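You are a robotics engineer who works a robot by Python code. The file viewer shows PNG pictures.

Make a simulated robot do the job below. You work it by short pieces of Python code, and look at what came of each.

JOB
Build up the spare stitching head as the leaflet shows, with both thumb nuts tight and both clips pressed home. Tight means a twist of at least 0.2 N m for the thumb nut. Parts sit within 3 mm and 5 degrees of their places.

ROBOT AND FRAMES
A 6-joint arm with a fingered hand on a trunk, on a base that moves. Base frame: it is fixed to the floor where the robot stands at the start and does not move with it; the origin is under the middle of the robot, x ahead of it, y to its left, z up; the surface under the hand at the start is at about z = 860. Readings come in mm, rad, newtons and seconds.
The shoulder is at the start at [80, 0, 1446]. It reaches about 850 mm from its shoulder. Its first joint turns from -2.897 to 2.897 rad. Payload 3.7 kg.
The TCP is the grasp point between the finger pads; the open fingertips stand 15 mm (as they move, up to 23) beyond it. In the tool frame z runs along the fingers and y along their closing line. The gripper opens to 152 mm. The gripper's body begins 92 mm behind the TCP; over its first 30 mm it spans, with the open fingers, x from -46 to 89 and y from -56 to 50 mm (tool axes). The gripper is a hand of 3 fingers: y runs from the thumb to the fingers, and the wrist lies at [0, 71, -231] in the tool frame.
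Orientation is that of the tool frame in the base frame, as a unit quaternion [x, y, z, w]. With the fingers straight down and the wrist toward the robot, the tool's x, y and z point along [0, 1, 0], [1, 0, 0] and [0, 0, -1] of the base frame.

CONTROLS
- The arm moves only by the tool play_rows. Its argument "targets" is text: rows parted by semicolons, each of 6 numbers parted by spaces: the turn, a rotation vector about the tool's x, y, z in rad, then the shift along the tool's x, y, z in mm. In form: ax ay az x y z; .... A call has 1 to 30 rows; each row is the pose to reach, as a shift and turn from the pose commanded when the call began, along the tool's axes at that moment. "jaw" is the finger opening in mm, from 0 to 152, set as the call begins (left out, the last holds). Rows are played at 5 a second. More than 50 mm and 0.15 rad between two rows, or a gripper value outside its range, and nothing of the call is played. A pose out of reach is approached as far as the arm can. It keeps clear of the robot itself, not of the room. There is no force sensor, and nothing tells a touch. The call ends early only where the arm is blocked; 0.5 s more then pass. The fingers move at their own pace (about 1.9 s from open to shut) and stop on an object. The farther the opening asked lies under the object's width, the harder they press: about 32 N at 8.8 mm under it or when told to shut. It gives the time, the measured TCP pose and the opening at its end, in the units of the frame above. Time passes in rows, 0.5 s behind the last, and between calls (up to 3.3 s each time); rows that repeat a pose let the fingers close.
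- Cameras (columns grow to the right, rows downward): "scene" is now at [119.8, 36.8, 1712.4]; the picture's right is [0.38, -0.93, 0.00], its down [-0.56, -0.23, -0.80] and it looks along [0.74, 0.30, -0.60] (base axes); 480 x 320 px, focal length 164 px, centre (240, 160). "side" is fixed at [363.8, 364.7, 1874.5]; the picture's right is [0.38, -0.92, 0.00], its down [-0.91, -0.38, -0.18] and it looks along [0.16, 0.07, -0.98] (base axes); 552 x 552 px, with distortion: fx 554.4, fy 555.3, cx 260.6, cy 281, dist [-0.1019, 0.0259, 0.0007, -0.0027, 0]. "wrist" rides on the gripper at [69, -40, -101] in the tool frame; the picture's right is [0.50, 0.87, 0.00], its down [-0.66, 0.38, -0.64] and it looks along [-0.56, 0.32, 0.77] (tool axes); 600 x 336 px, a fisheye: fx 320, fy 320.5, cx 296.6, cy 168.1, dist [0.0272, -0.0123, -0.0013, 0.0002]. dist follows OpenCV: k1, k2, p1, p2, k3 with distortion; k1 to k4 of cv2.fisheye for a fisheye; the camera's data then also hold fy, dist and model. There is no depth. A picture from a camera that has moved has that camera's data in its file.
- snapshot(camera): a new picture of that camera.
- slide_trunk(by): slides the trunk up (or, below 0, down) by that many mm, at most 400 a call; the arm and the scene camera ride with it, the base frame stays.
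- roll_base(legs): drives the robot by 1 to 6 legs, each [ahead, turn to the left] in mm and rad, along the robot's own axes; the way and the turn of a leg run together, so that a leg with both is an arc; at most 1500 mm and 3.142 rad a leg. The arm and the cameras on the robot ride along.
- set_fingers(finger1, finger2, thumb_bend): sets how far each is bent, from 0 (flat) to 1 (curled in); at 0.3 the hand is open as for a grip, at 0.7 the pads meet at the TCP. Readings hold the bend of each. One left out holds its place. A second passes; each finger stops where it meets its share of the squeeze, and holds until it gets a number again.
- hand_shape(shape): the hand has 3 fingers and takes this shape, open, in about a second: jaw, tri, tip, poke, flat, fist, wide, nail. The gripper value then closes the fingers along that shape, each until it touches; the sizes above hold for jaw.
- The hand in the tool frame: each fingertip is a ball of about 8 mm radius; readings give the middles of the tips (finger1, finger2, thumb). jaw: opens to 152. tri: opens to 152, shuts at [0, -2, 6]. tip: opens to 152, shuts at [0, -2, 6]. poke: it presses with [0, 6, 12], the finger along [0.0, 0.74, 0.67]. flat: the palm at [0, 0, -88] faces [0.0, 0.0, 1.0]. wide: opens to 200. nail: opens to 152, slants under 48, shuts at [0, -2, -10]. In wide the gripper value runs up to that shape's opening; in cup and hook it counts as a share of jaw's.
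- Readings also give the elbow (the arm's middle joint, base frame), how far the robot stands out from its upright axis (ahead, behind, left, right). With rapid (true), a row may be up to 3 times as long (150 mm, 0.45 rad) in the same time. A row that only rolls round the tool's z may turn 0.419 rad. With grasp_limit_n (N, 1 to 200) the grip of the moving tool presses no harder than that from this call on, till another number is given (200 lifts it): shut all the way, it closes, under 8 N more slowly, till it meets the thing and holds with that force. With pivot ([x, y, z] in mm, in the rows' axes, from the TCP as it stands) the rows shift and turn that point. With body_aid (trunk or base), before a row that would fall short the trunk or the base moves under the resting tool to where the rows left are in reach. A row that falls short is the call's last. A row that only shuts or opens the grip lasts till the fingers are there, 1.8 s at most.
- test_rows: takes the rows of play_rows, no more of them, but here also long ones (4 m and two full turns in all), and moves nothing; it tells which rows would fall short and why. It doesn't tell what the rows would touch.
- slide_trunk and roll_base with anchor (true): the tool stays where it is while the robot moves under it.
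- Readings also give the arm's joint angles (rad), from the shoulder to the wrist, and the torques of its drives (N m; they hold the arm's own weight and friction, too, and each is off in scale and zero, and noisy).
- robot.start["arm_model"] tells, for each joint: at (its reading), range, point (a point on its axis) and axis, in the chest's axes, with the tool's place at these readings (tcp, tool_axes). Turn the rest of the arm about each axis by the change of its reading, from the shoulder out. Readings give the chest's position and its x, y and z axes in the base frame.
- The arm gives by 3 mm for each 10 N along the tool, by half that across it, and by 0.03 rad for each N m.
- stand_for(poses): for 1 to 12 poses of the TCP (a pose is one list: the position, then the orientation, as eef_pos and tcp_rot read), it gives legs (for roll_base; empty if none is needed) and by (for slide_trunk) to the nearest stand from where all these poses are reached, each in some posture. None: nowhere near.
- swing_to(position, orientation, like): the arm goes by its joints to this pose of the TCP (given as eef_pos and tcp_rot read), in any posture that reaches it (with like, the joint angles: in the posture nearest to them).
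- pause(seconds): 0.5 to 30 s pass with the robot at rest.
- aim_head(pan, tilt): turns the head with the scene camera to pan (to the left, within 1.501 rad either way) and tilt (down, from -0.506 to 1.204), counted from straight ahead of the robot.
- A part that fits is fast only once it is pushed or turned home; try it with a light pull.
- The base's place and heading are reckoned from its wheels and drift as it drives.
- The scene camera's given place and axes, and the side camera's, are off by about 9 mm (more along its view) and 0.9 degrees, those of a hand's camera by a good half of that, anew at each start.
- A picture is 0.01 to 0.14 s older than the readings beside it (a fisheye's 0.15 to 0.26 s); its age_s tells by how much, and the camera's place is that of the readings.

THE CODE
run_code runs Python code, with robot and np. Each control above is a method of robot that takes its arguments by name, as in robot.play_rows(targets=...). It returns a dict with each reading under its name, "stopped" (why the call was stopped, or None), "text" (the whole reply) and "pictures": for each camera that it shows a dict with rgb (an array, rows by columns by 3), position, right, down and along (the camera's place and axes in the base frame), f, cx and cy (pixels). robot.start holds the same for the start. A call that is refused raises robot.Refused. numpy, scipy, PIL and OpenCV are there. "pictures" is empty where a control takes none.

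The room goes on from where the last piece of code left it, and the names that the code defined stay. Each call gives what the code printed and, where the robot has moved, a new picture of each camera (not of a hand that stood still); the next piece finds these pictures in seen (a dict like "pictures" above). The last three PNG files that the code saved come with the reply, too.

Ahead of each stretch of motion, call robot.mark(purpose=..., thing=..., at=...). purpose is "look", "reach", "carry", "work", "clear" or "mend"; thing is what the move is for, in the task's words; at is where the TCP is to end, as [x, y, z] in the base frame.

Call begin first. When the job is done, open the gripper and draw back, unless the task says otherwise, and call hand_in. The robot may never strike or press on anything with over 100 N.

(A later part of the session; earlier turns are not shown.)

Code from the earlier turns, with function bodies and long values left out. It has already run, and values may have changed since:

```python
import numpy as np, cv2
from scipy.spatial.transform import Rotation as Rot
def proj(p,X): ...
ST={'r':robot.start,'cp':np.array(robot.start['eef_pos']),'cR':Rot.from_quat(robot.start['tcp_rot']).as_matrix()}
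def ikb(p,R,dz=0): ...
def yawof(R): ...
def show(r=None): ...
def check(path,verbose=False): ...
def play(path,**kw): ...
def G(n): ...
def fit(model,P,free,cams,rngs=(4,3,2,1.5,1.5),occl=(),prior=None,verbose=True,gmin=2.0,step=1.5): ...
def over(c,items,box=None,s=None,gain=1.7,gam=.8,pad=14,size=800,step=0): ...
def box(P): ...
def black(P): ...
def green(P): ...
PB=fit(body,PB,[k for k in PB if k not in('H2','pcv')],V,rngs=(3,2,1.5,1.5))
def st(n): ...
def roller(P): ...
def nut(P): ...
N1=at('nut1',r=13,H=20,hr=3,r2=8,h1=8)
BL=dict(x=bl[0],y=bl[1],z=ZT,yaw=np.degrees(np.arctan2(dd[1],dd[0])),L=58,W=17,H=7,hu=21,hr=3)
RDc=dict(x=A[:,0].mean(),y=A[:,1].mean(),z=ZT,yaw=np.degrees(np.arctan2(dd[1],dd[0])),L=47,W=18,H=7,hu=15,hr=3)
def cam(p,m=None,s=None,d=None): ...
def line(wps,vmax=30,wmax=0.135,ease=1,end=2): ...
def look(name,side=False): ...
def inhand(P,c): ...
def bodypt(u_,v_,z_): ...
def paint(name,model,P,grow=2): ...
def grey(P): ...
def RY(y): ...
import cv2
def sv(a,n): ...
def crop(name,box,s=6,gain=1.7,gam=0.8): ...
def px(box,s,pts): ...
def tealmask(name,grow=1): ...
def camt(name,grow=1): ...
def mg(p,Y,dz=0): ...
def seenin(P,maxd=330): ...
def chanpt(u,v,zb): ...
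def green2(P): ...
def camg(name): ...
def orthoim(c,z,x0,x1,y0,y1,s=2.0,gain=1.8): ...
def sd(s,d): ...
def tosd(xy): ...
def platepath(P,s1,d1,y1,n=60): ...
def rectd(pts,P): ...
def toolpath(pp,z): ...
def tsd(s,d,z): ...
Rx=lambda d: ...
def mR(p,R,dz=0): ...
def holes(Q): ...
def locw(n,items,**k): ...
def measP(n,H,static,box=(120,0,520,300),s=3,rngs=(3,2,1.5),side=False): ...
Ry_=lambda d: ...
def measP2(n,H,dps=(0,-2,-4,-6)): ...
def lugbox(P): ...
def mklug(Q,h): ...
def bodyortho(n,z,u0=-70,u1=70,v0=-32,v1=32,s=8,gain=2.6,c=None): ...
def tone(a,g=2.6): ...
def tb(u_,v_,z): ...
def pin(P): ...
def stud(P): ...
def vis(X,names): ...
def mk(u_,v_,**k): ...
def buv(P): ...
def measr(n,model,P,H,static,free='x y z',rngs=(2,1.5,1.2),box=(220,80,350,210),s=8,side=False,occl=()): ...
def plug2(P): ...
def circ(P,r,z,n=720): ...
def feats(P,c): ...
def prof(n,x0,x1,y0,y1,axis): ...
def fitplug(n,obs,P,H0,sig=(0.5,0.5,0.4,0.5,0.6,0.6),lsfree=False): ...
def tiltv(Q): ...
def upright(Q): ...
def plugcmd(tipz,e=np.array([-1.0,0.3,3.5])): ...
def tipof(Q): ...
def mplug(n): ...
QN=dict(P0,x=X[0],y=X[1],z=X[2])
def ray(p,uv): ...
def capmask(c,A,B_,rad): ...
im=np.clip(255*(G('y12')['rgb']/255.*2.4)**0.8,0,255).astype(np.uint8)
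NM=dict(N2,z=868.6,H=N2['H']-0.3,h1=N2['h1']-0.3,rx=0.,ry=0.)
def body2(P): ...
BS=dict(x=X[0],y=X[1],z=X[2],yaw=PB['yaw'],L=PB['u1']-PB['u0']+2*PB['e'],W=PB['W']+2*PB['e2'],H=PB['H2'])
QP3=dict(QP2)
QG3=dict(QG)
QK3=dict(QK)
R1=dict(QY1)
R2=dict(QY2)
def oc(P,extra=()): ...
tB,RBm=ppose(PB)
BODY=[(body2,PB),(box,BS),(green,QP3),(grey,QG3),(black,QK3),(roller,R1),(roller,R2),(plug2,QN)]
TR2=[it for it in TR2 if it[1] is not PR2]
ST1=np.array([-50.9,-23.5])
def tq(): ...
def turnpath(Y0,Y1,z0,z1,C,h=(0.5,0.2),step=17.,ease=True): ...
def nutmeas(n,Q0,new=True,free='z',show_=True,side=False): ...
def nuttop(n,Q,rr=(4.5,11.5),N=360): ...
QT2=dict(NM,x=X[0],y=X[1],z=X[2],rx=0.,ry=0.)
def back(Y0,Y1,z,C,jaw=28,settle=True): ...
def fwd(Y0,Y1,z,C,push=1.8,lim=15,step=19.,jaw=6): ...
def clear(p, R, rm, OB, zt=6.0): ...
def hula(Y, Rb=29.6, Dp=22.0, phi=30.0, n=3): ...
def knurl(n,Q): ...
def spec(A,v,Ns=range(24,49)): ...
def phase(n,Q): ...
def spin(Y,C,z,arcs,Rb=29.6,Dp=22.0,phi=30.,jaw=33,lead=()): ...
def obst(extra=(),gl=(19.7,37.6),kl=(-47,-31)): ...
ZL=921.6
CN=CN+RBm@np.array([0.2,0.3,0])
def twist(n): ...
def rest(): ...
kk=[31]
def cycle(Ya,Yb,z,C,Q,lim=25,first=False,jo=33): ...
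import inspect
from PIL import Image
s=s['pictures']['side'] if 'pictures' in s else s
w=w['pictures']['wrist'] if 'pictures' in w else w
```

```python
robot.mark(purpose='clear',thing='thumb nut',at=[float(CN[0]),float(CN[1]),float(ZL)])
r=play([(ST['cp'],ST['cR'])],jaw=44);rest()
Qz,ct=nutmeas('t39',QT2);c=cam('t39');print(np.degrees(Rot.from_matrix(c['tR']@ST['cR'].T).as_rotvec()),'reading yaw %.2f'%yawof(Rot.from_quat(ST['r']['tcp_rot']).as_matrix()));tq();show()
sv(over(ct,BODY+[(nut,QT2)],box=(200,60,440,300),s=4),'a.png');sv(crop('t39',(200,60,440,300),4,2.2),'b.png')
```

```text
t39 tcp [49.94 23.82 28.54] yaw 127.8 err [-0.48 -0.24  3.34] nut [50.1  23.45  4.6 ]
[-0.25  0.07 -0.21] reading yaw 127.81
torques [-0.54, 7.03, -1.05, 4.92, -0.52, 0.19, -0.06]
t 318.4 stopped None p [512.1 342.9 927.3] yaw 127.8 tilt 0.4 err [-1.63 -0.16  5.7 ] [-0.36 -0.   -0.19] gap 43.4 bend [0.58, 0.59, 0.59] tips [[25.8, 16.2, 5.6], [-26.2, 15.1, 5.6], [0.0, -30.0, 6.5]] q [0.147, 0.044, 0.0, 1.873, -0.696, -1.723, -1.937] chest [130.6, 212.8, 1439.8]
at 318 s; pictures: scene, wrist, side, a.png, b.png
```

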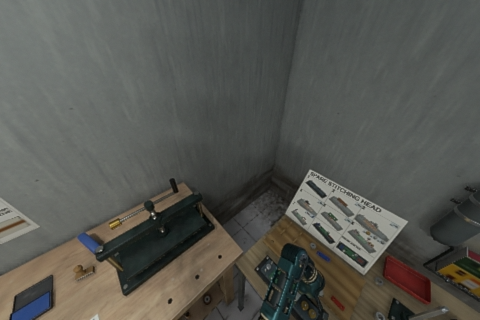

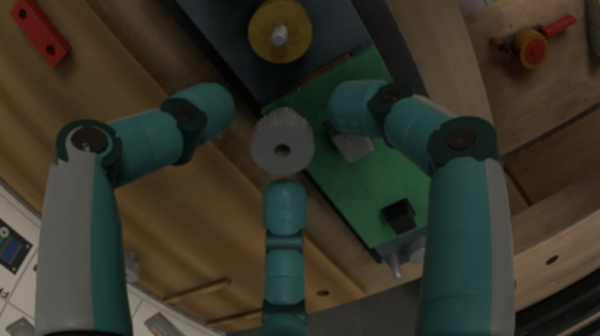

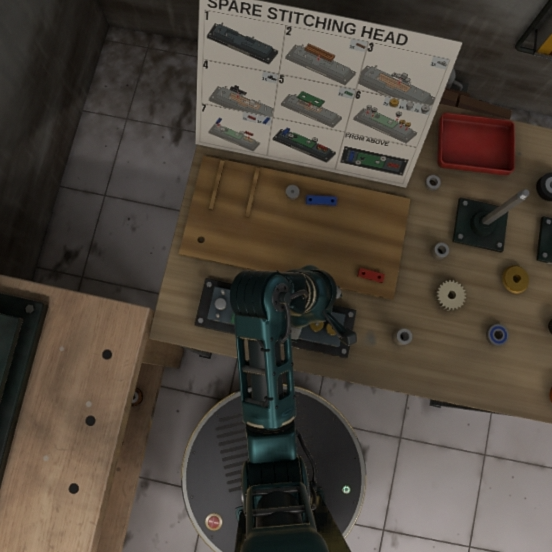

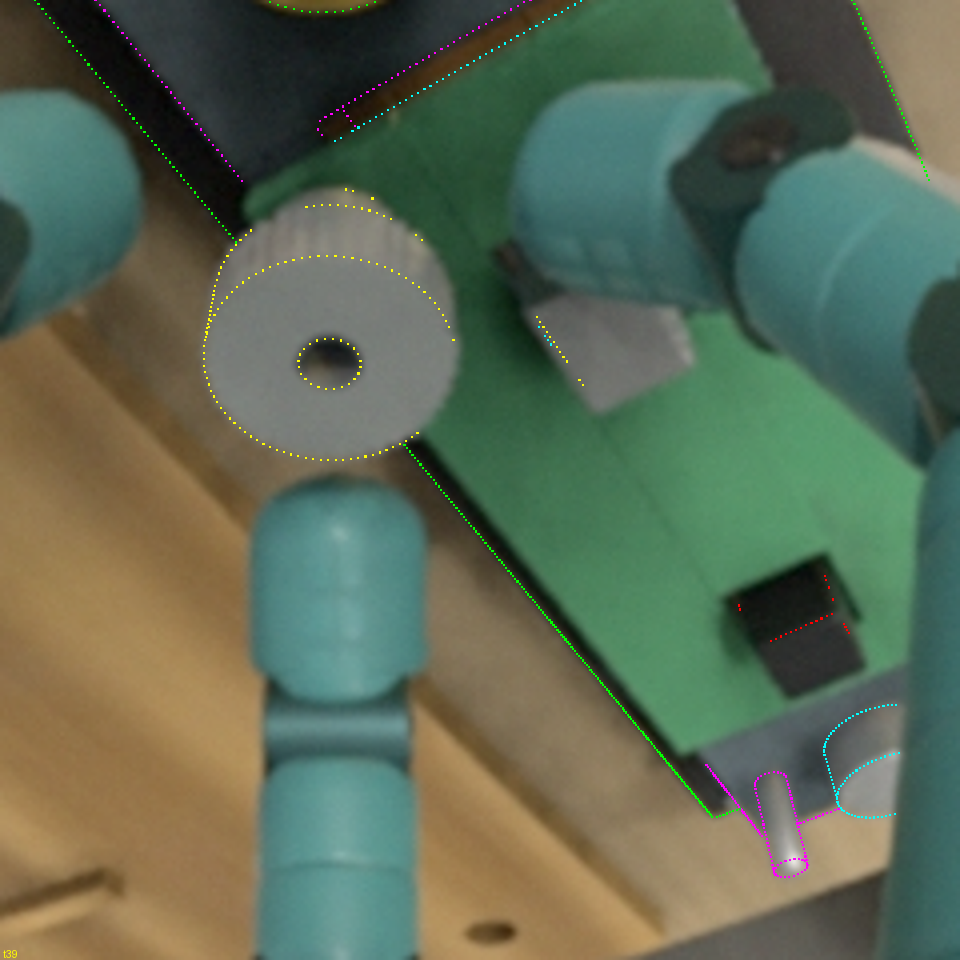

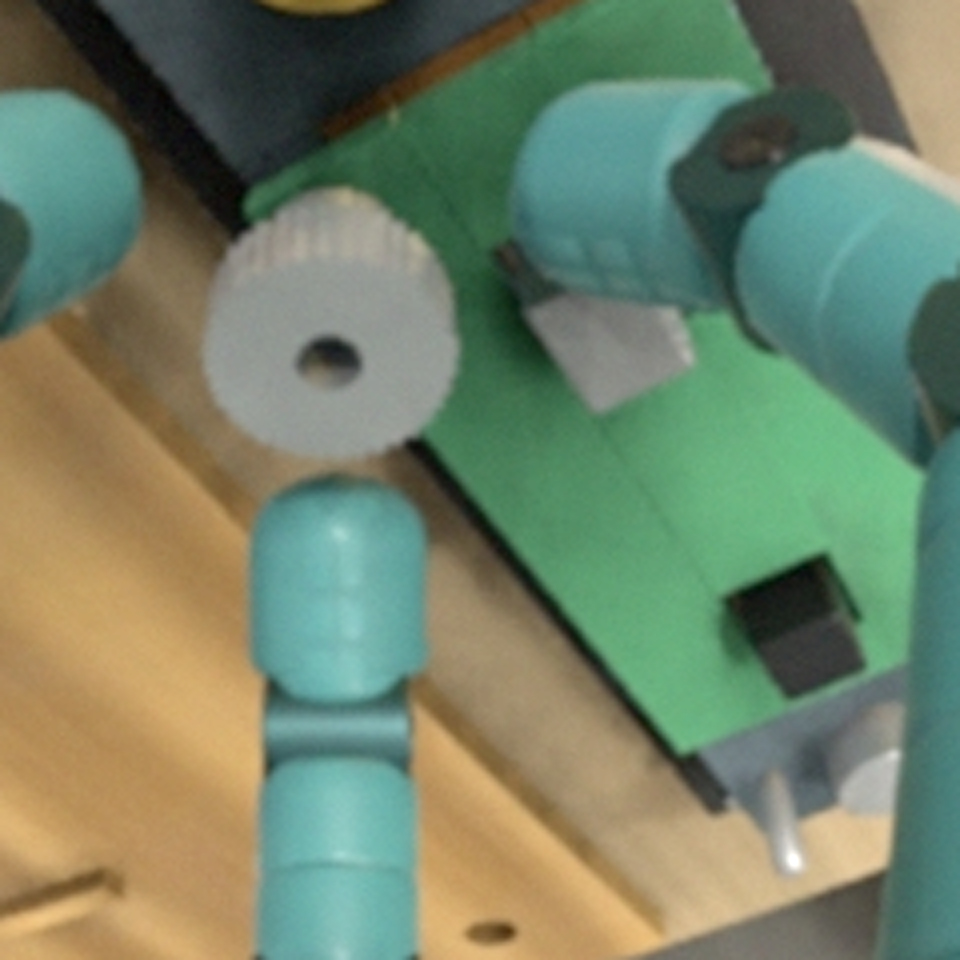

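```python
BODY=BODY+[(nut,QT2)]
Yp=160.5;R=RY(Yp);ERR=np.array([-1,0,3.5])
pH=bodypt(-26.5,0,33)-ERR
robot.mark(purpose='mend',thing='black slider',at=[float(x) for x in bodypt(-26.5,0,23)])
p0=ST['cp'].copy()
wps=[(p0,ST['cR']),(p0+[0,0,22],RY(129)),((p0+pH)/2*[1,1,0]+[0,0,p0[2]+27],RY(146)),(pH+[0,0,10],RY(159)),(pH,R)]
path=line(wps,vmax=24);print(len(path),check(path))
OB=obst([(50.1,23.45,12.8,17,26.9,'nut2'),(-50.9,-23.5,3,5,15.5,'st1')])
print([clear(p+ERR,R_,30.1,OB) for p,R_ in path])
```

```text
7 0.27472509488166375
[(12.9, 'glug', 0), (16.7, 'nut2', 2), (12.3, 'nut2', 2), (15.6, 'nut2', 2), (20.0, 'klug', 1), (14.7, 'klug', 1), (8.9, 'klug', 1)]
at 318 s; pictures: none, as the robot has not moved
```

```python
play(path);rest();look('p0');c=locw('p0',BODY+TR2);print(RBm.T@(c['tp']-tB),c['tp']-ST['cp']);show()
ct=camt('p0')
sv(over(ct,BODY,box=(150,20,450,320),s=3.4),'a.png');sv(crop('p0',(150,20,450,320),3.4,2.2),'b.png')
```

```text
p0 d [ 0.23 -0.15 -0.69] [0.06 0.   0.07] n 645 med 0.27 | tcp [476.54 414.47 929.73] yaw 160.21 | minus cmd [-0.41  0.8   3.83] [-0.2   0.29 -0.29]
[-27.18   0.72  33.33] [-0.41  0.8   3.83]
t 320.8 stopped None p [476.5 416.  930.3] yaw 160.2 tilt 0.3 err [-0.45  2.34  4.4 ] [-0.2   0.28 -0.29] gap 43.4 bend [0.58, 0.59, 0.59] tips [[25.8, 16.2, 5.6], [-26.2, 15.1, 5.6], [0.0, -30.0, 6.5]] q [-0.075, -0.031, 0.0, 1.977, -0.588, -1.555, -2.21] chest [130.6, 212.7, 1439.8]
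at 321 s; pictures: scene, wrist, side, a.png, b.png
```

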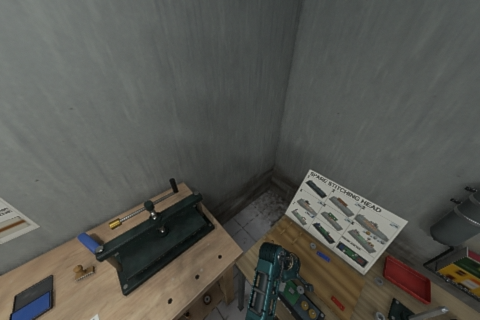

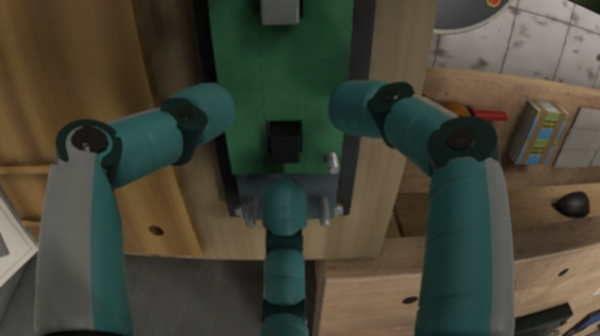

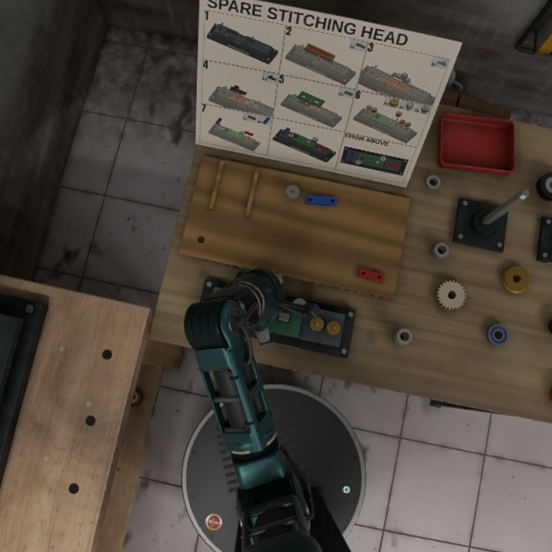

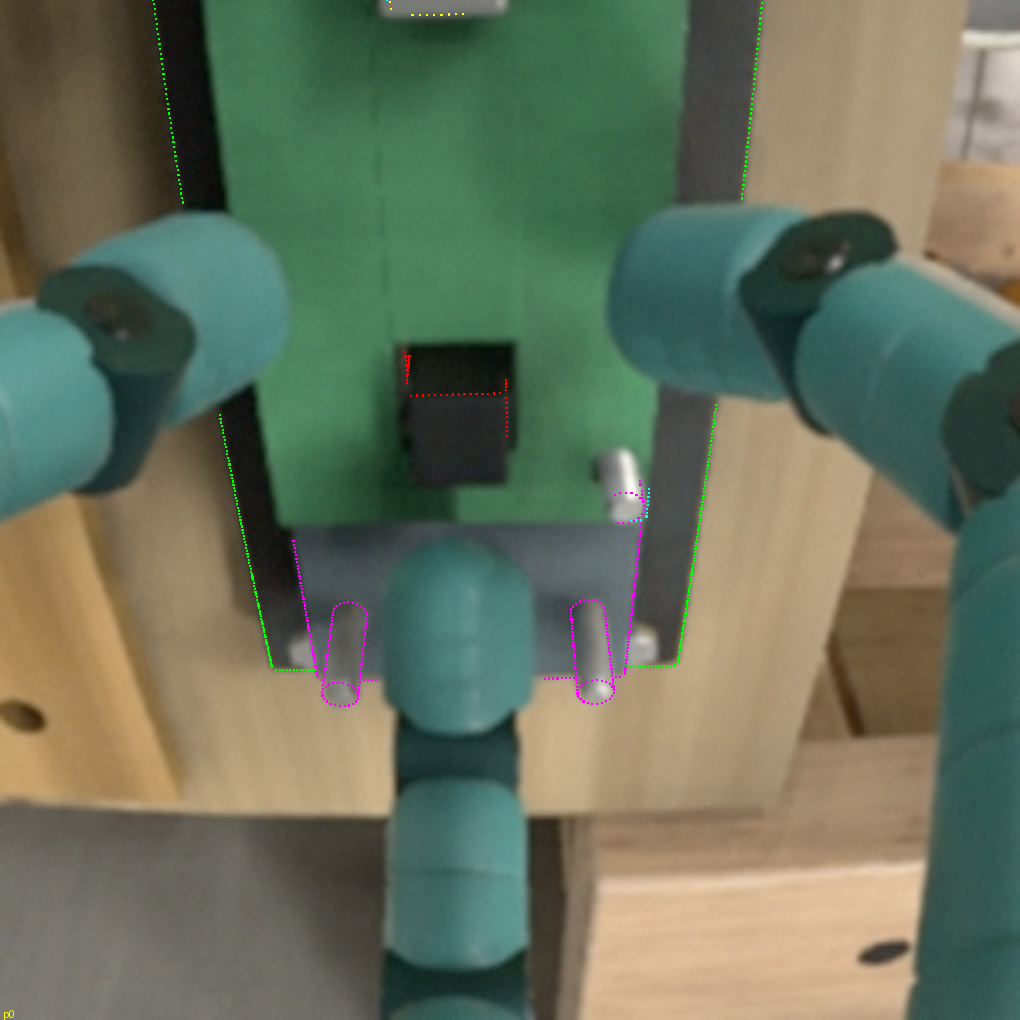

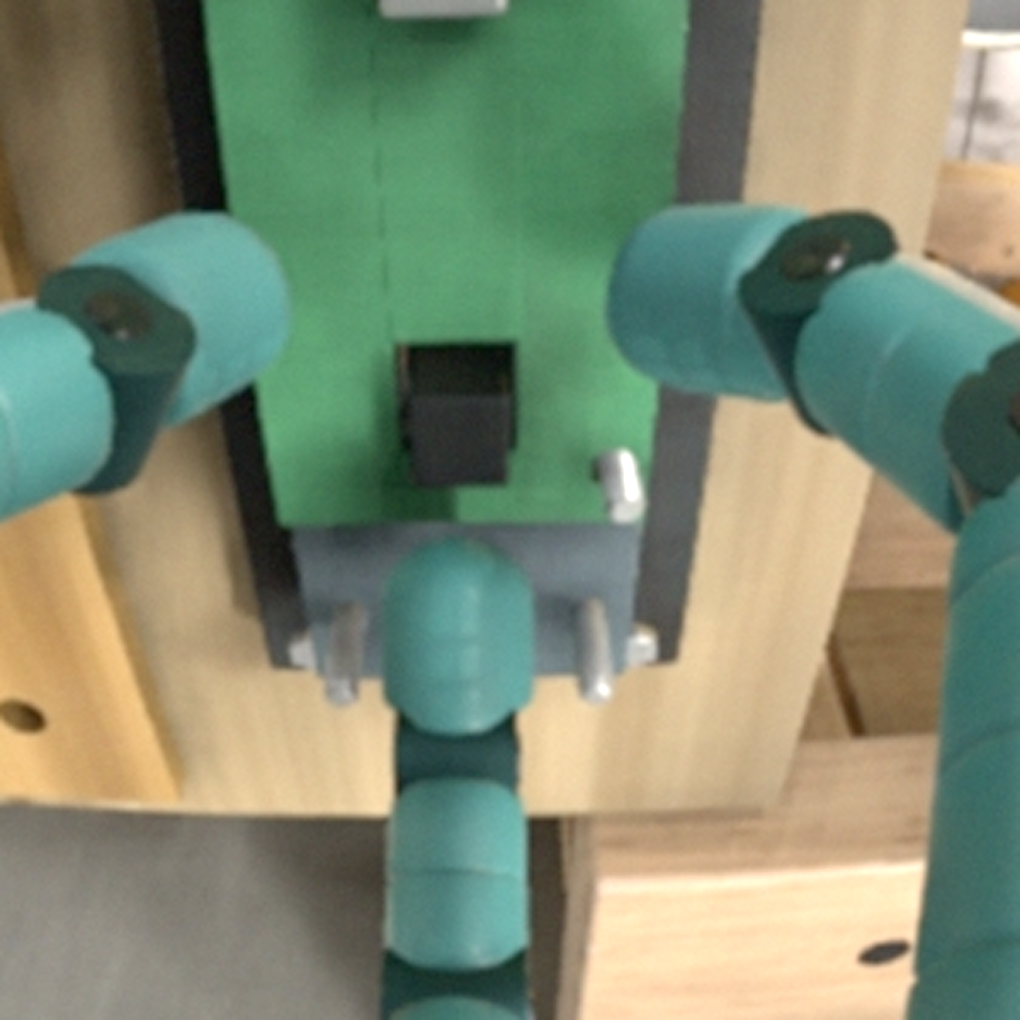

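```python
def prof_u(n,u0,u1,v0,v1,z,step=0.25):
    c=cam(n);us=np.arange(u0,u1,step);vs=np.linspace(v0,v1,9)
    P=np.array([bodypt(a,b,z) for a in us for b in vs]);uv=np.asarray(proj(c,P))[:,:2]
    im=G(n)['rgb'].astype(np.float32)
    val=cv2.remap(im,uv[:,0].astype(np.float32)[None],uv[:,1].astype(np.float32)[None],cv2.INTER_CUBIC)[0].reshape(len(us),len(vs),3).mean(1)
    return us,val
def edges_u(n,u0,u1,v0,v1,z,k=3):
    us,val=prof_u(n,u0,u1,v0,v1,z);g=np.linalg.norm(np.gradient(val,axis=0),axis=1);out=[]
    for i in range(1,len(g)-1):
        if g[i]>=g[i-1] and g[i]>g[i+1]:
            d=0.5*(g[i-1]-g[i+1])/(g[i-1]-2*g[i]+g[i+1]);out.append((round(float(g[i]),1),round(float(us[i]+d*0.25),2)))
    return sorted(out)[::-1][:k]
print('black top',edges_u('p0',-52,-25,-4,4,14.7))
print('window',edges_u('p0',-33,-24,-4,4,4.7,1),'plate end',edges_u('p0',-67,-57,-15,-8,4.7,1))
print('grey top',edges_u('p0',15,22,-4,4,14.7,1))
```

```text
(p, uv) (p, X)
black top [(4.9, -46.94), (2.8, -31.08), (0.6, -32.99)]
window [(11.0, -28.95)] plate end [(3.1, -62.04)]
grey top [(15.5, 19.62)]
at 321 s; pictures: none, as the robot has not moved
```

```python
U=RBm[:,0];V=RBm[:,1];Z=np.array([0,0,1.])
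robot.mark(purpose='mend',thing='black slider',at=[float(x) for x in bodypt(-20.5,0,23)])
p0=ST['cp'].copy();R=ST['cR']
path=[(p0-0.7*V+1*U-5*Z,R),(p0-0.7*V+2*U-9.5*Z,R),(p0-0.7*V+4.2*U-10*Z,R),(p0-0.7*V+6.2*U-10*Z,R)]
play(path);rest();look('p1');c=locw('p1',BODY+TR2);print(RBm.T@(c['tp']-tB),RBm.T@(c['tp']-ST['cp']));show()
print('black top',edges_u('p1',-52,-25,-4,4,14.7))
print('window',edges_u('p1',-33,-24,-4,4,4.7,1),'plate end',edges_u('p1',-67,-57,-20,-14,4.7,1))
print('grey top',edges_u('p1',15,24,-4,4,14.7,1))
sv(crop('p1',(200,0,400,260),4,2.2),'b.png')
```

```text
p1 d [-0.34 -0.98 -0.51] [-0.03  0.02  0.15] n 670 med 0.27 | tcp [476.9  407.81 919.33] yaw 160.18 | minus cmd [-0.49  0.37  3.43] [-0.2   0.32 -0.32]
[-20.57  -0.13  22.93] [-0.46 -0.42  3.43]
t 322.5 stopped None p [476.6 408.3 919.9] yaw 160.2 tilt 0.3 err [-0.79  0.86  4.  ] [-0.2   0.28 -0.29] gap 43.8 bend [0.58, 0.58, 0.59] tips [[25.8, 16.2, 5.6], [-26.9, 15.8, 7.6], [0.0, -30.0, 6.5]] q [-0.056, -0.049, 0.0, 1.957, -0.581, -1.513, -2.204] chest [131.8, 213.7, 1440.0]
black top [(5.4, -44.04), (2.7, -28.63), (2.1, -46.4)]
window [(6.6, -29.04)] plate end [(1.7, -62.51)]
grey top [(13.9, 22.08)]
at 322 s; pictures: scene, wrist, side, b.png
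```

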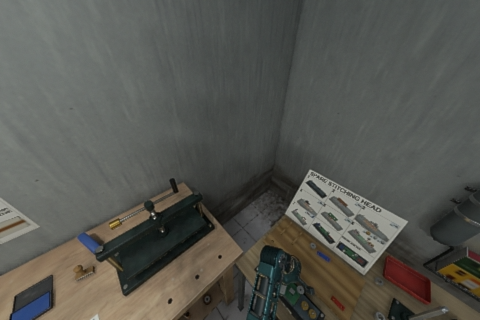

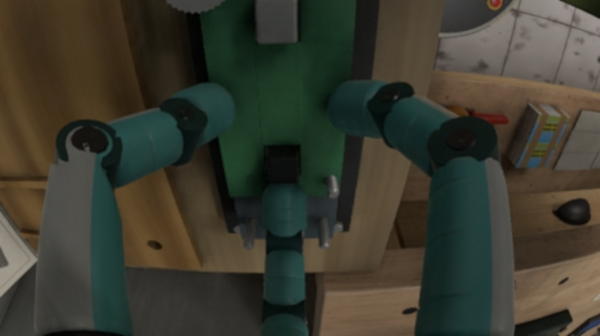

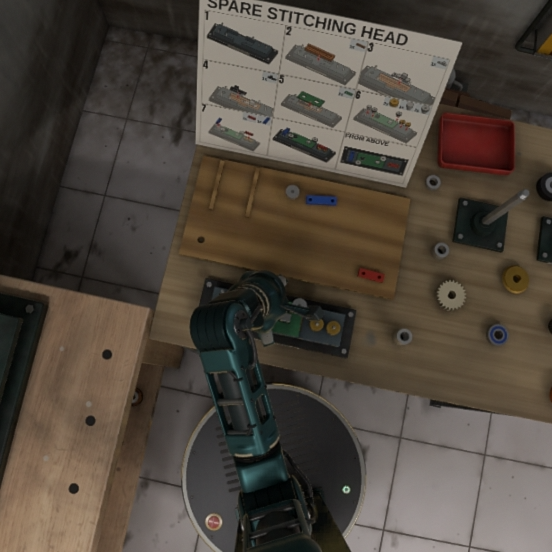

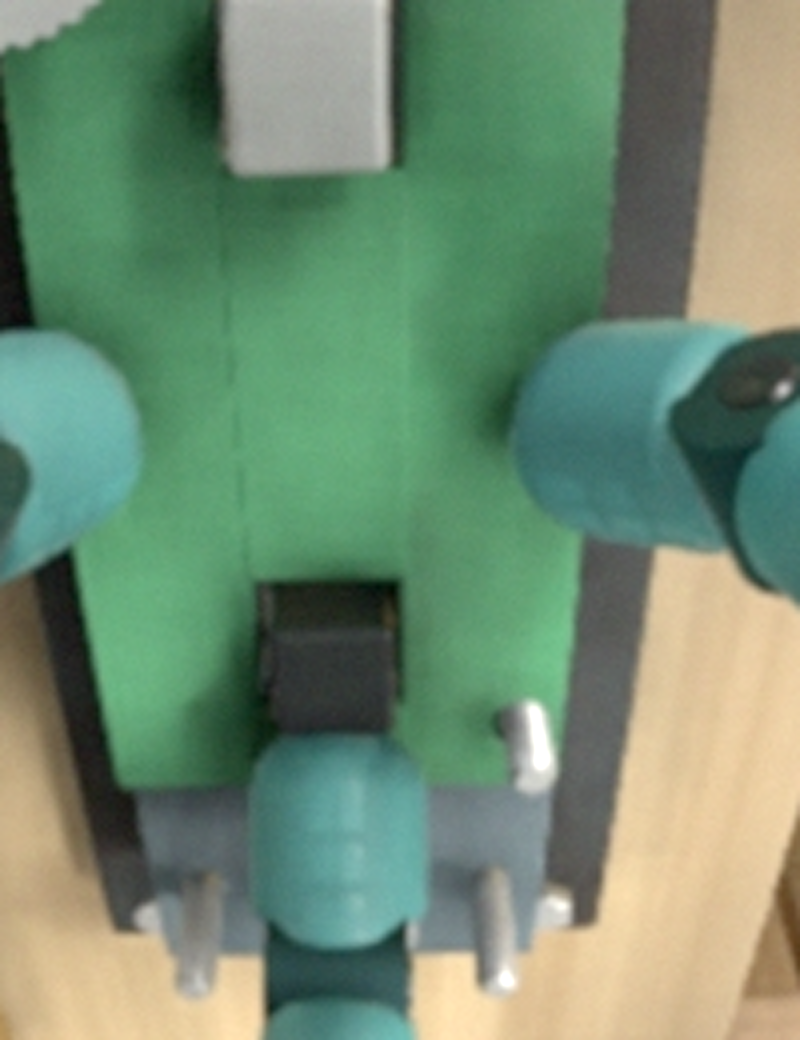

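```python
def shiftP(P,d): return dict(P,x=P['x']+d[0],y=P['y']+d[1],z=P['z']+d[2])
QG4=shiftP(QG3,2.45*U);QK4=shiftP(QK3,2.45*U)
BODY=[(body2,PB),(box,BS),(green,QP3),(grey,QG4),(black,QK4),(roller,R1),(roller,R2),(plug2,QN),(nut,QT2)]
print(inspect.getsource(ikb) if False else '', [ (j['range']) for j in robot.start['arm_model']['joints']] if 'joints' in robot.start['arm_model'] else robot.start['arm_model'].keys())
C1=bodypt(-50.9,-23.5,29)
Ys=list(range(60,262,10));print('dz  ',Ys)
for dz in (40,0,-50,-100,-150,-200,-300):
    print(dz,[mg(C1-ERR,Y,dz) for Y in Ys])
OB=obst([(50.1,23.45,12.8,17,26.9,'nut2')],gl=(22.1,40),kl=(-44.5,-28.6))
for z in (28.5,30,31.5):
  for rm in (17.9,24.3):
    print(z,rm,[(Y,clear(bodypt(-50.9,-23.5,z),RY(Y),rm,OB)[0]) for Y in range(170,255,5)])
```

```text
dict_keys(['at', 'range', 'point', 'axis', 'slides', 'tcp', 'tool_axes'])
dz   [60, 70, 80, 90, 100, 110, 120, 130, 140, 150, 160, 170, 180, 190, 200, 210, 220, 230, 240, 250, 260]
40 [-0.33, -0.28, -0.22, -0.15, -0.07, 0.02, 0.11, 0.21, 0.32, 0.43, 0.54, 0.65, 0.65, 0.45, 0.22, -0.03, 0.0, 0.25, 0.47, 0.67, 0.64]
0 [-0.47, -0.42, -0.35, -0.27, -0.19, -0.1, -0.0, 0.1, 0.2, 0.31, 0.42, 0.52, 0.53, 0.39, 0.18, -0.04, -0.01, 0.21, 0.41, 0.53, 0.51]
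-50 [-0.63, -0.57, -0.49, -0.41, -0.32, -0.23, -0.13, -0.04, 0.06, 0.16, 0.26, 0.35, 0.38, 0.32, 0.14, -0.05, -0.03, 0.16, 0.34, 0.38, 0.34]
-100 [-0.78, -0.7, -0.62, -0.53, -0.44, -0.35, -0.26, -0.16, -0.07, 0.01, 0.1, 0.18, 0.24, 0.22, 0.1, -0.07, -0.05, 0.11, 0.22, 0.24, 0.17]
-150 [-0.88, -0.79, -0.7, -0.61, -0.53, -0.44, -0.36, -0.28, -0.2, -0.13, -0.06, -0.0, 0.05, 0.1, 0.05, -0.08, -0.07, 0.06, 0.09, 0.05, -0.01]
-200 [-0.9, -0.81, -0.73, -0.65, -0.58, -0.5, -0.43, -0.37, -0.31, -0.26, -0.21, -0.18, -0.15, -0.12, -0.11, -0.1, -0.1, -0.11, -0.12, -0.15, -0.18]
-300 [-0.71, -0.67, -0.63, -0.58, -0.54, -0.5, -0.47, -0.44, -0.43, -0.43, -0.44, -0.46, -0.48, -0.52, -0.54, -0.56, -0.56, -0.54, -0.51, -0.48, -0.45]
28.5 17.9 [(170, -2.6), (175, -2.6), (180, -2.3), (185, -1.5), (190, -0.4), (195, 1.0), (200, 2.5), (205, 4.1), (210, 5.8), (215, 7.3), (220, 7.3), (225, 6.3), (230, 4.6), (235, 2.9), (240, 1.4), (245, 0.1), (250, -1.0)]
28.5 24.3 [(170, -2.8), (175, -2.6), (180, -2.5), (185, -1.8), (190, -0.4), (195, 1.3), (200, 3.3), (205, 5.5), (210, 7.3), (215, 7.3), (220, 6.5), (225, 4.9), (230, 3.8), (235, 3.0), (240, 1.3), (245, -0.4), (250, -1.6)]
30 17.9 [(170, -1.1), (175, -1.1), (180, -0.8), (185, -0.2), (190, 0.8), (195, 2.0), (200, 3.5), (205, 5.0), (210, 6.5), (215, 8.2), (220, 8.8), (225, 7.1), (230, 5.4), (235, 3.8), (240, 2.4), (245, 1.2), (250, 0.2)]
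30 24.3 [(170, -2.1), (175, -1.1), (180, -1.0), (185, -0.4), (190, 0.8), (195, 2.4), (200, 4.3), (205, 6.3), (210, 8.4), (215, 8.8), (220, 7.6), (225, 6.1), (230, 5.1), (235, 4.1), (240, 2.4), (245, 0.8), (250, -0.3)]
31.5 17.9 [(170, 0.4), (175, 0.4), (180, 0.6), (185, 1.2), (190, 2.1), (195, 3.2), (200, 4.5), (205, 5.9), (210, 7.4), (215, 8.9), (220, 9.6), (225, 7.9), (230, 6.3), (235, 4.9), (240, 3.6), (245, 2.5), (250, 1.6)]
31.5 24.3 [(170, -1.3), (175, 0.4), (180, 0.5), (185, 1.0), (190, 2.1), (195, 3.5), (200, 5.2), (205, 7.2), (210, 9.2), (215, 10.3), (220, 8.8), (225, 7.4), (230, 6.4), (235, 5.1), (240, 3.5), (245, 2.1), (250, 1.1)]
at 322 s; pictures: none, as the robot has not moved
```

```python
pN=np.array([N1['x'],N1['y'],868.6+25+24])
p0=ST['cp'].copy();R=ST['cR'];Y1=165.
wps=[(p0,R),(p0-3*U+6*Z,R),(p0-2*U+24*Z+6*V,R),(p0*0.6+pN*0.4+30*Z,RY(162)),(pN+[-22,-3,12]-ERR,RY(Y1)),(pN-ERR,RY(Y1))]
path=line(wps,vmax=38);print(len(path),check(path))
print([clear(p+ERR,R_,30.1,OB) for p,R_ in path])
robot.mark(purpose='reach',thing='second thumb nut',at=[float(N1['x']),float(N1['y']),893.5])
play(path[:1]+path[1:],jaw=44);rest();look('n0');c=locw('n0',TR2);show()
ct=camt('n0');Nf=fit(nut,dict(N1),'x y',[ct])
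sv(over(ct,TR2,box=(150,20,450,320),s=3.4),'a.png')
```

```text
9 0.4615330297075939
[(13.1, 'klug', 1), (28.2, 'glug', 0), (31.6, 'nut2', 0), (45.9, 'nut2', 0), (69.1, 'nut2', 0), (96.1, 'nut2', 0), (99, '', -1), (99, '', -1), (99, '', -1)]
n0 d [0.48 0.11 0.12] [-0.09 -0.01 -0.06] n 300 med 0.21 | tcp [714.8  434.07 918.25] yaw 164.98 | minus cmd [ 0.71 -0.07  4.15] [-0.37  0.06 -0.02]
t 325.4 stopped None p [714.4 434.7 918.9] yaw 164.9 tilt 0.3 err [0.31 0.55 4.8 ] [-0.23  0.11 -0.11] gap 43.3 bend [0.58, 0.59, 0.59] tips [[25.8, 16.2, 5.6], [-25.9, 14.9, 6.1], [0.0, -30.0, 6.5]] q [0.215, 0.628, 0.0, 0.942, -0.483, -1.045, -2.34] chest [131.9, 213.4, 1440.0]
nut x=713.10(0.07) y=434.15(0.08) | [('n0', 110, 0.21)]
at 325 s; pictures: scene, wrist, side, a.png
```

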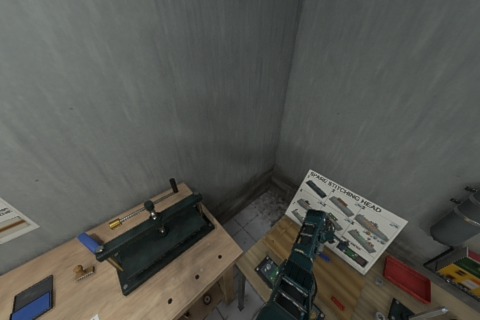

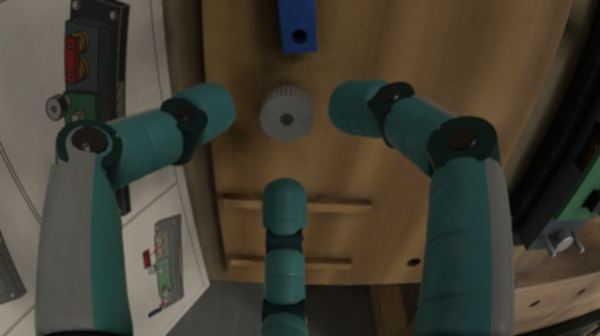

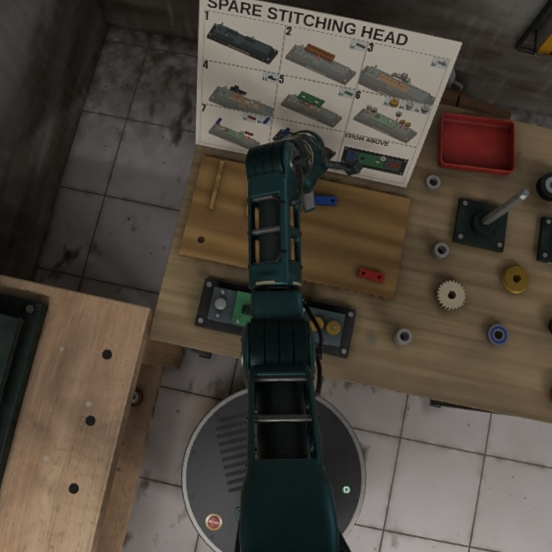

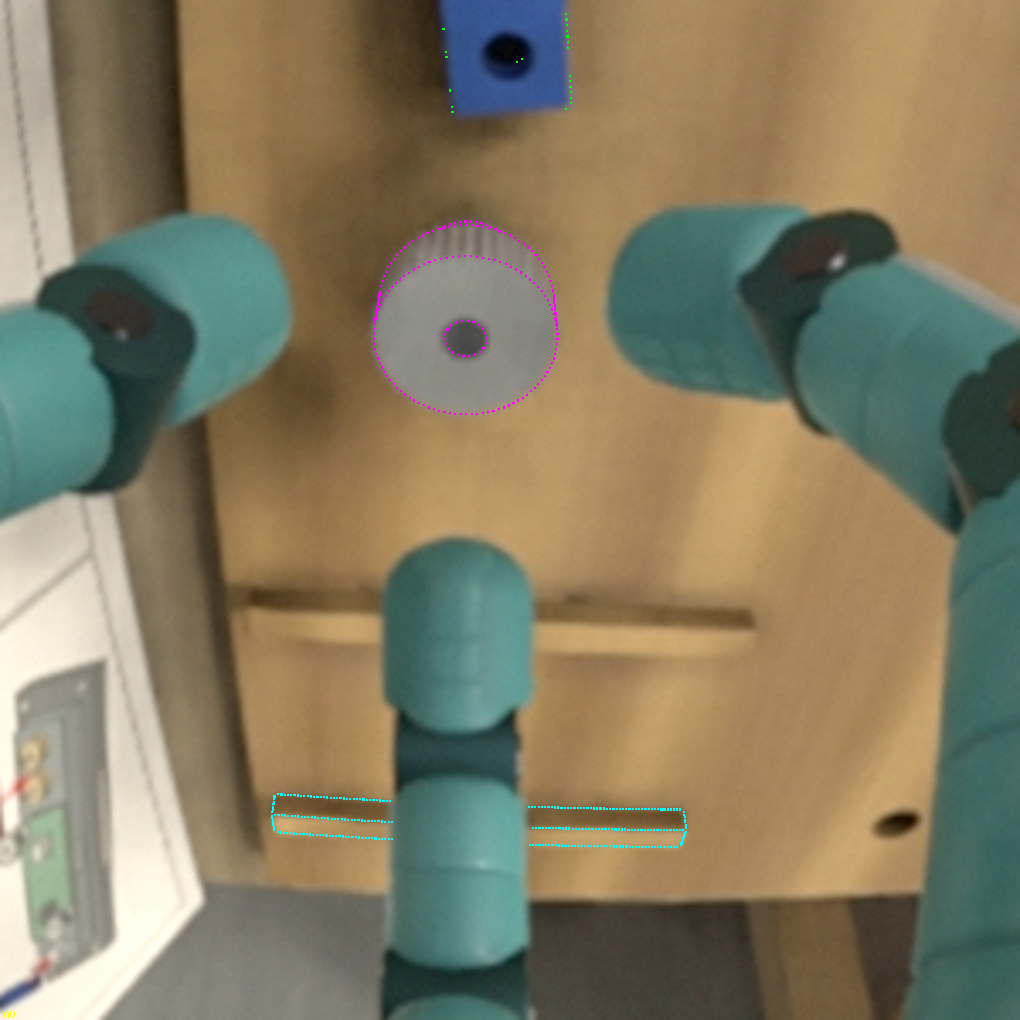

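```python
R=ST['cR'];tgt=np.array([713.1,434.15,868.3+24.0])-R@np.array([0.4,0.2,0]);d=tgt-c['tp'];p0=ST['cp'].copy();print(d)
path=[(p0+d*[1,1,0.35],R),(p0+d*[1,1,0.8],R),(p0+d,R)]
play(path,jaw=34)
play([(p0+d,R)],jaw=6,grasp_limit_n=15);rest();look('n1');paint('n1',nut,N1,4);c=locw('n1',[t for t in TR2 if t[0] is not nut]);show()
ct=camt('n1');Nf=fit(nut,dict(N1),'x y',[ct]);Hn=inhand(Nf,ct);print(Hn[0])
sv(over(ct,[(nut,Nf)],box=(220,80,350,210),s=7),'a.png')
```

```text
[ -1.4    0.41 -25.95]
n1 d [ 0.62  0.43 -0.78] [-0.19 -0.05 -0.03] n 196 med 0.22 | tcp [712.31 433.49 891.5 ] yaw 164.95 | minus cmd [-0.38 -1.07  3.36] [-0.38  0.08 -0.05]
t 327.8 stopped None p [711.8 433.5 892.2] yaw 164.9 tilt 0.3 err [-0.89 -1.06  4.05] [-0.23  0.11 -0.11] gap 22.7 bend [0.65, 0.65, 0.64] tips [[15.6, 9.0, 4.6], [-16.2, 8.4, 5.8], [0.6, -18.0, 4.6]] q [0.213, 0.641, 0.0, 0.813, -0.52, -0.944, -2.274] chest [130.9, 212.4, 1439.9]
nut x=711.82(0.13) y=434.27(0.12) | [('n1', 69, 0.55)]
[-0.78  0.69 23.2 ]
at 328 s; pictures: scene, wrist, side, a.png
```

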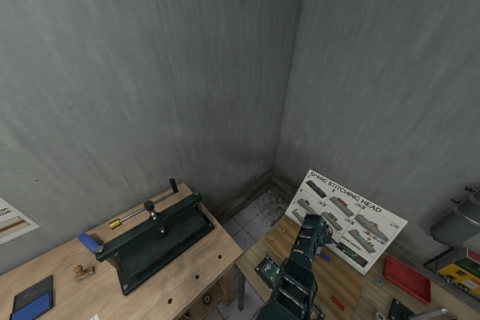

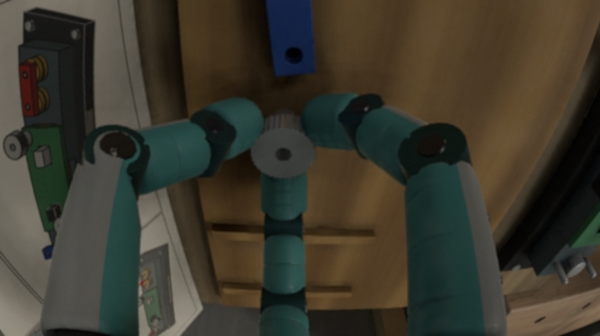

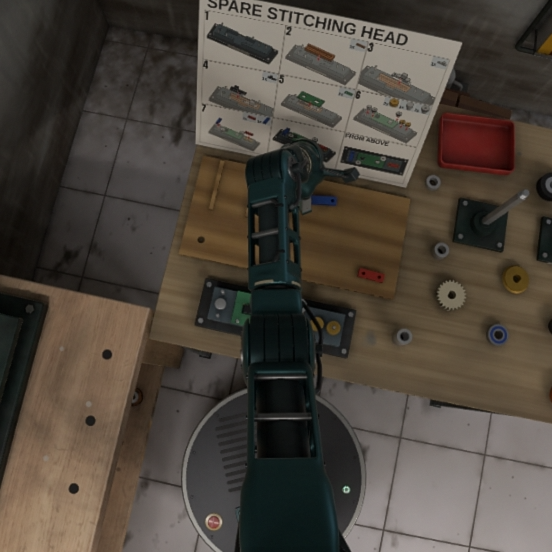

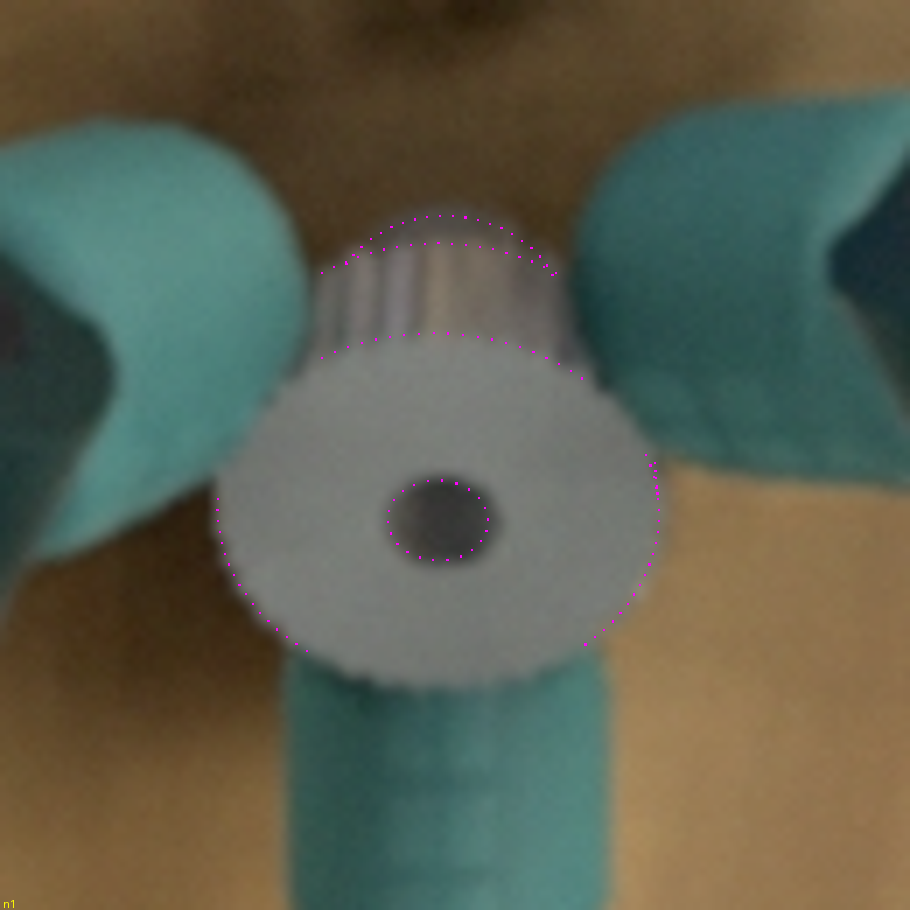

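```python
Nm=dict(NM,x=Nf['x'],y=Nf['y'],z=Nf['z']);Nf2=fit(nut,dict(Nm),'x y z',[ct],rngs=(3,2,1.5,1.2));Hn=inhand(Nf2,ct);print(Hn[0])
TR3=[t for t in TR2 if t[0] is not nut];TR2=TR3
Y2=202.;R2_=RY(Y2);hn=Hn[0]
pT=bodypt(-50.9,-23.5,23.5)-R2_@hn-ERR
p0=ST['cp'].copy();R=ST['cR']
wps=[(p0,R),(p0+[0,0,16],R),(p0+[-25,0,50],RY(168)),((p0+pT)/2*[1,1,0]+[0,0,pT[2]+18],RY(184)),(pT+[22,0,10],RY(199)),(pT,R2_)]
path=line(wps,vmax=36);print(len(path),check(path))
robot.mark(purpose='carry',thing='second thumb nut',at=[float(x) for x in bodypt(-50.9,-23.5,32)])
play(path);rest();show()
Q,Qf,ct=measr('n2',nut,Nf2,Hn,BODY+TR2,box=(220,60,350,210),s=6.5)
c=cam('n2');print(RBm.T@(c['tp']-tB))
```

```text
nut x=711.86(0.10) y=433.05(0.35) z=870.06(0.50) | [('n1', 69, 0.26)]
[ 0.39  0.33 21.45]
10 0.13073907934088158
t 330.8 stopped None p [449.2 433.4 942.6] yaw -158.1 tilt 0.1 err [-0.37 -0.48  4.75] [-0.06 -0.09 -0.08] gap 22.7 bend [0.65, 0.65, 0.64] tips [[15.6, 9.0, 4.6], [-16.2, 8.4, 5.8], [0.6, -18.0, 4.6]] q [-0.047, -0.143, 0.0, 2.138, -0.192, -1.323, -2.873] chest [130.7, 212.3, 1439.9]
n2 d [ 0.13  0.05 -1.18] [-0.09 -0.09 -0.02] n 403 med 0.22 | tcp [448.94 432.69 941.83] yaw -158.11 | minus cmd [-0.63 -1.19  3.98] [-0.28 -0.02 -0.11]
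as held [-49.56 -23.37  23.99]
nut x=448.50(0.30) y=432.39(0.25) z=919.66(0.54) | [('n2', 59, 0.17)]
fit [-49.89 -23.6   23.27] slip (array([-0.06,  0.4 , -0.72]), array([0., 0., 0.]))
[-50.11 -23.11  45.43]
at 331 s; pictures: scene, wrist, side, a.png, b.png
```

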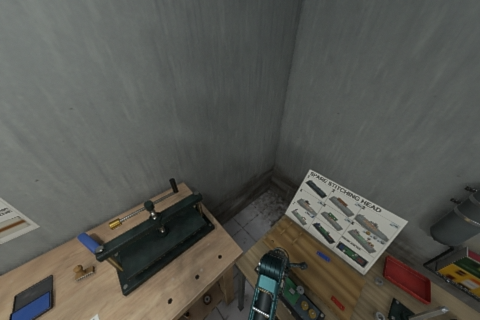

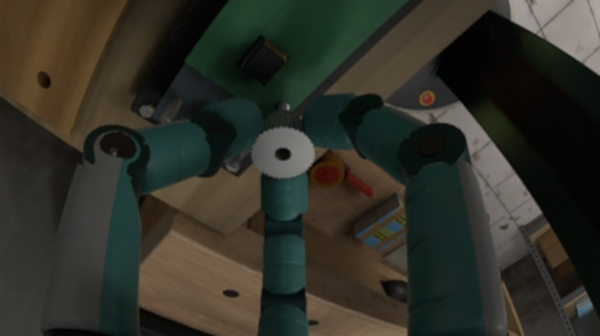

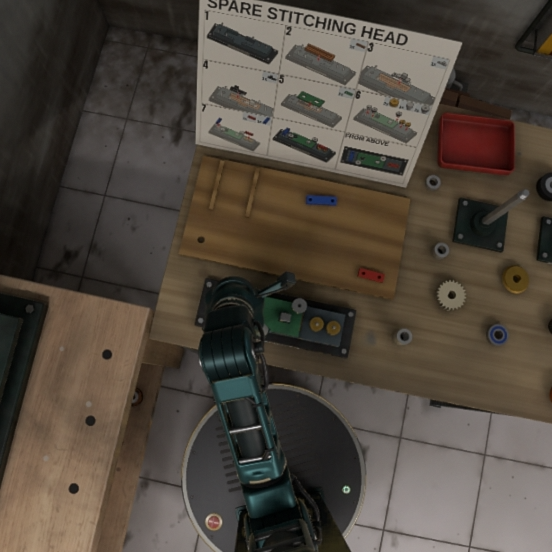

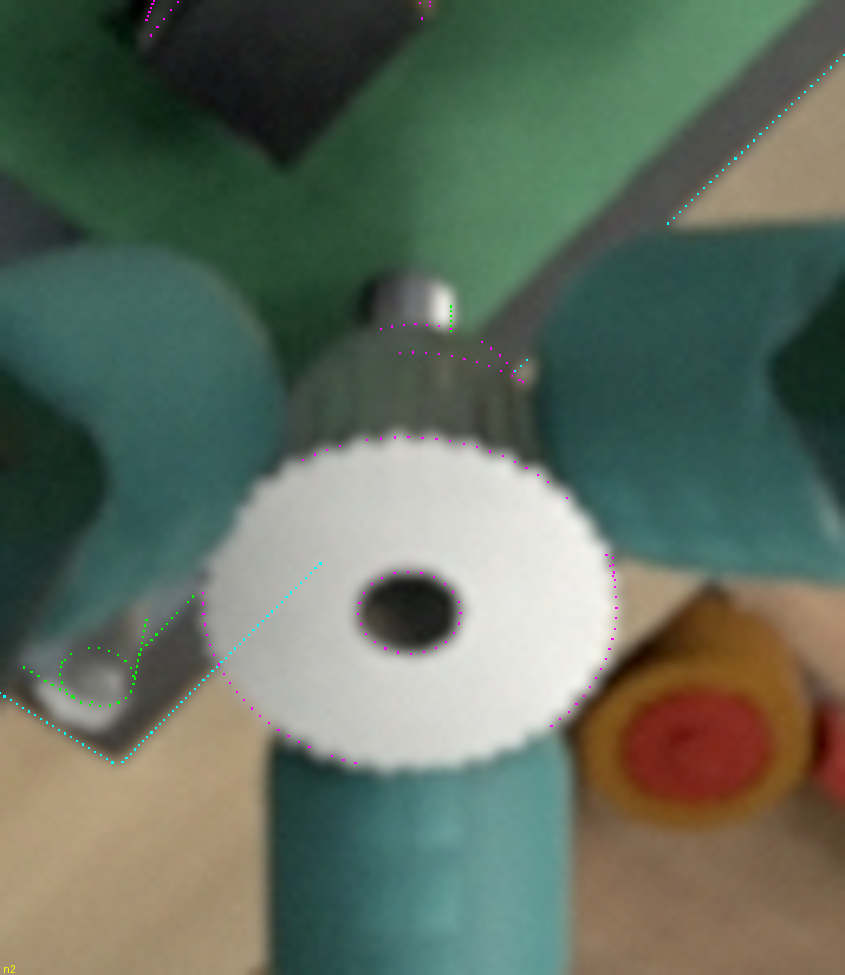

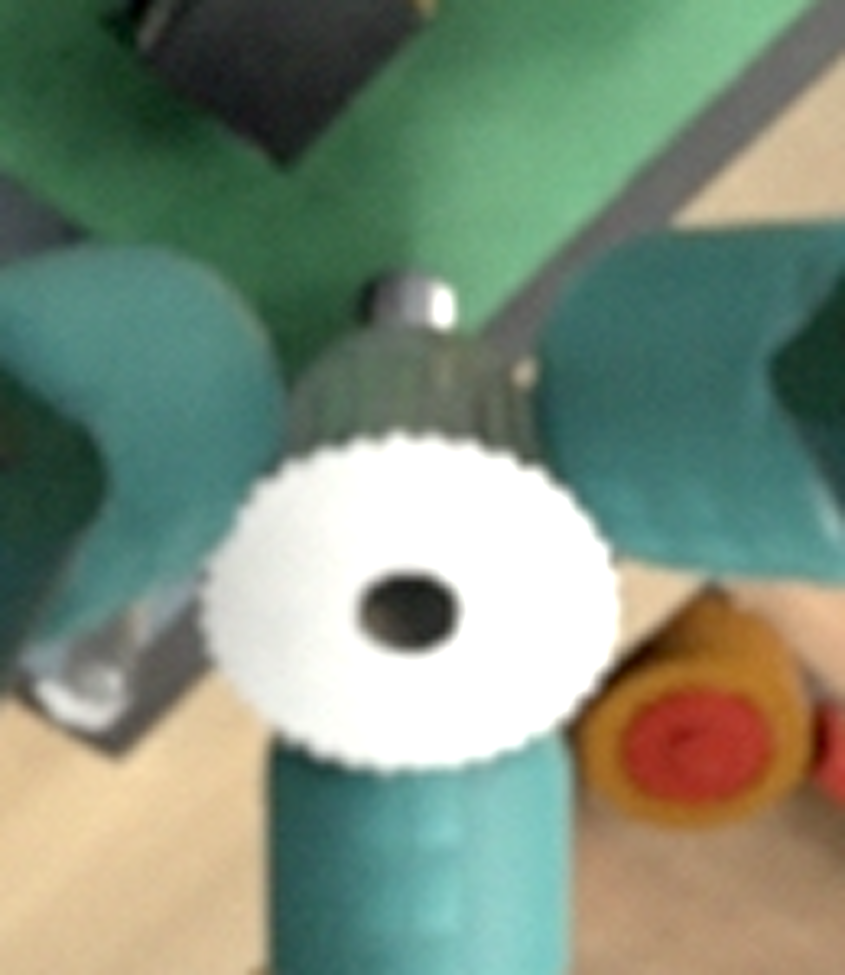

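```python
print(robot.start['arm_model']['range']);print(ikb(ST['cp'],ST['cR']),ST['r']['joint angles'])
print(ST1 if isinstance(ST1,dict) else ('ST1',ST1))
S0=ST1 if isinstance(ST1,dict) else None
try:
    for ns in (['p0'],['p1'],['p0','p1']):
        Sf=fit(stud,dict(S0),'x y',[camt(n) for n in ns],rngs=(2,1.5,1.2),occl=[(green,QP3)]);print(ns,buv(Sf))
except Exception as e: print('err',e)
import matplotlib
c=camt('n2');im=crop('n2',(255,85,315,135),16,2.0)
def drawP(im,c,X,box,s,col):
    uv=(proj(c,X)[:,:2]+0.5-np.array(box[:2]))*s
    for a,b in uv: cv2.circle(im,(int(round(a)),int(round(b))),1,col,-1)
ang=np.linspace(0,2*np.pi,60)
def circ(u_,v_,r,z): return np.array([bodypt(u_+r*np.cos(a),v_+r*np.sin(a),z) for a in ang])
im=np.ascontiguousarray(im)
drawP(im,c,circ(-50.9,-23.5,3,4.7),(255,85,315,135),16,(255,0,0));drawP(im,c,circ(-50.9,-23.5,3,15.5),(255,85,315,135),16,(255,255,0))
sv(im,'a.png')
im=np.ascontiguousarray(crop('p1',(315,165,355,210),20,1.5));c=cam('p1')
drawP(im,c,circ(-50.9,-23.5,3,4.7),(315,165,355,210),20,(255,0,0));drawP(im,c,circ(-50.9,-23.5,3,15.5),(315,165,355,210),20,(255,0,255));sv(im,'b.png')
```

```text
[[-2.86234, 2.86234], [-1.15192, 2.16421], [0.0, 0.0], [0.03491, 2.56563], [-2.86234, 2.86234], [-2.00713, 0.95993], [-3.00197, 3.00197]]
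[-0.05 -0.14  0.    2.12 -0.19 -1.3  -2.87] [-0.047, -0.143, 0.0, 2.138, -0.192, -1.323, -2.873]
('ST1', array([-50.9, -23.5]))
err 'NoneType' object is not iterable
Traceback (most recent call last):
  File "code242", line 8, in <module>
    import matplotlib
ModuleNotFoundError: No module named 'matplotlib'
at 331 s; pictures: none, as the robot has not moved
```

```python
def drawP(im,c,X,box_,s,col):
    uv=(proj(c,X)[:,:2]+0.5-np.array(box_[:2]))*s
    for a,b in uv: cv2.circle(im,(int(round(a)),int(round(b))),1,col,-1)
ang=np.linspace(0,2*np.pi,60)
def circ(u_,v_,r,z): return np.array([bodypt(u_+r*np.cos(a),v_+r*np.sin(a),z) for a in ang])
ims=[]
for n,bx_ in (('n2',(265,88,305,128)),('p0',(313,143,353,183)),('p1',(313,167,353,207))):
    im=np.ascontiguousarray(crop(n,bx_,14,1.6));c=cam(n)
    drawP(im,c,circ(-50.9,-23.5,3,4.7),bx_,14,(255,0,0));drawP(im,c,circ(-50.9,-23.5,3,15.5),bx_,14,(255,0,255));ims.append(im)
sv(np.hstack(ims),'a.png')
```

```text
at 331 s; pictures: a.png
```

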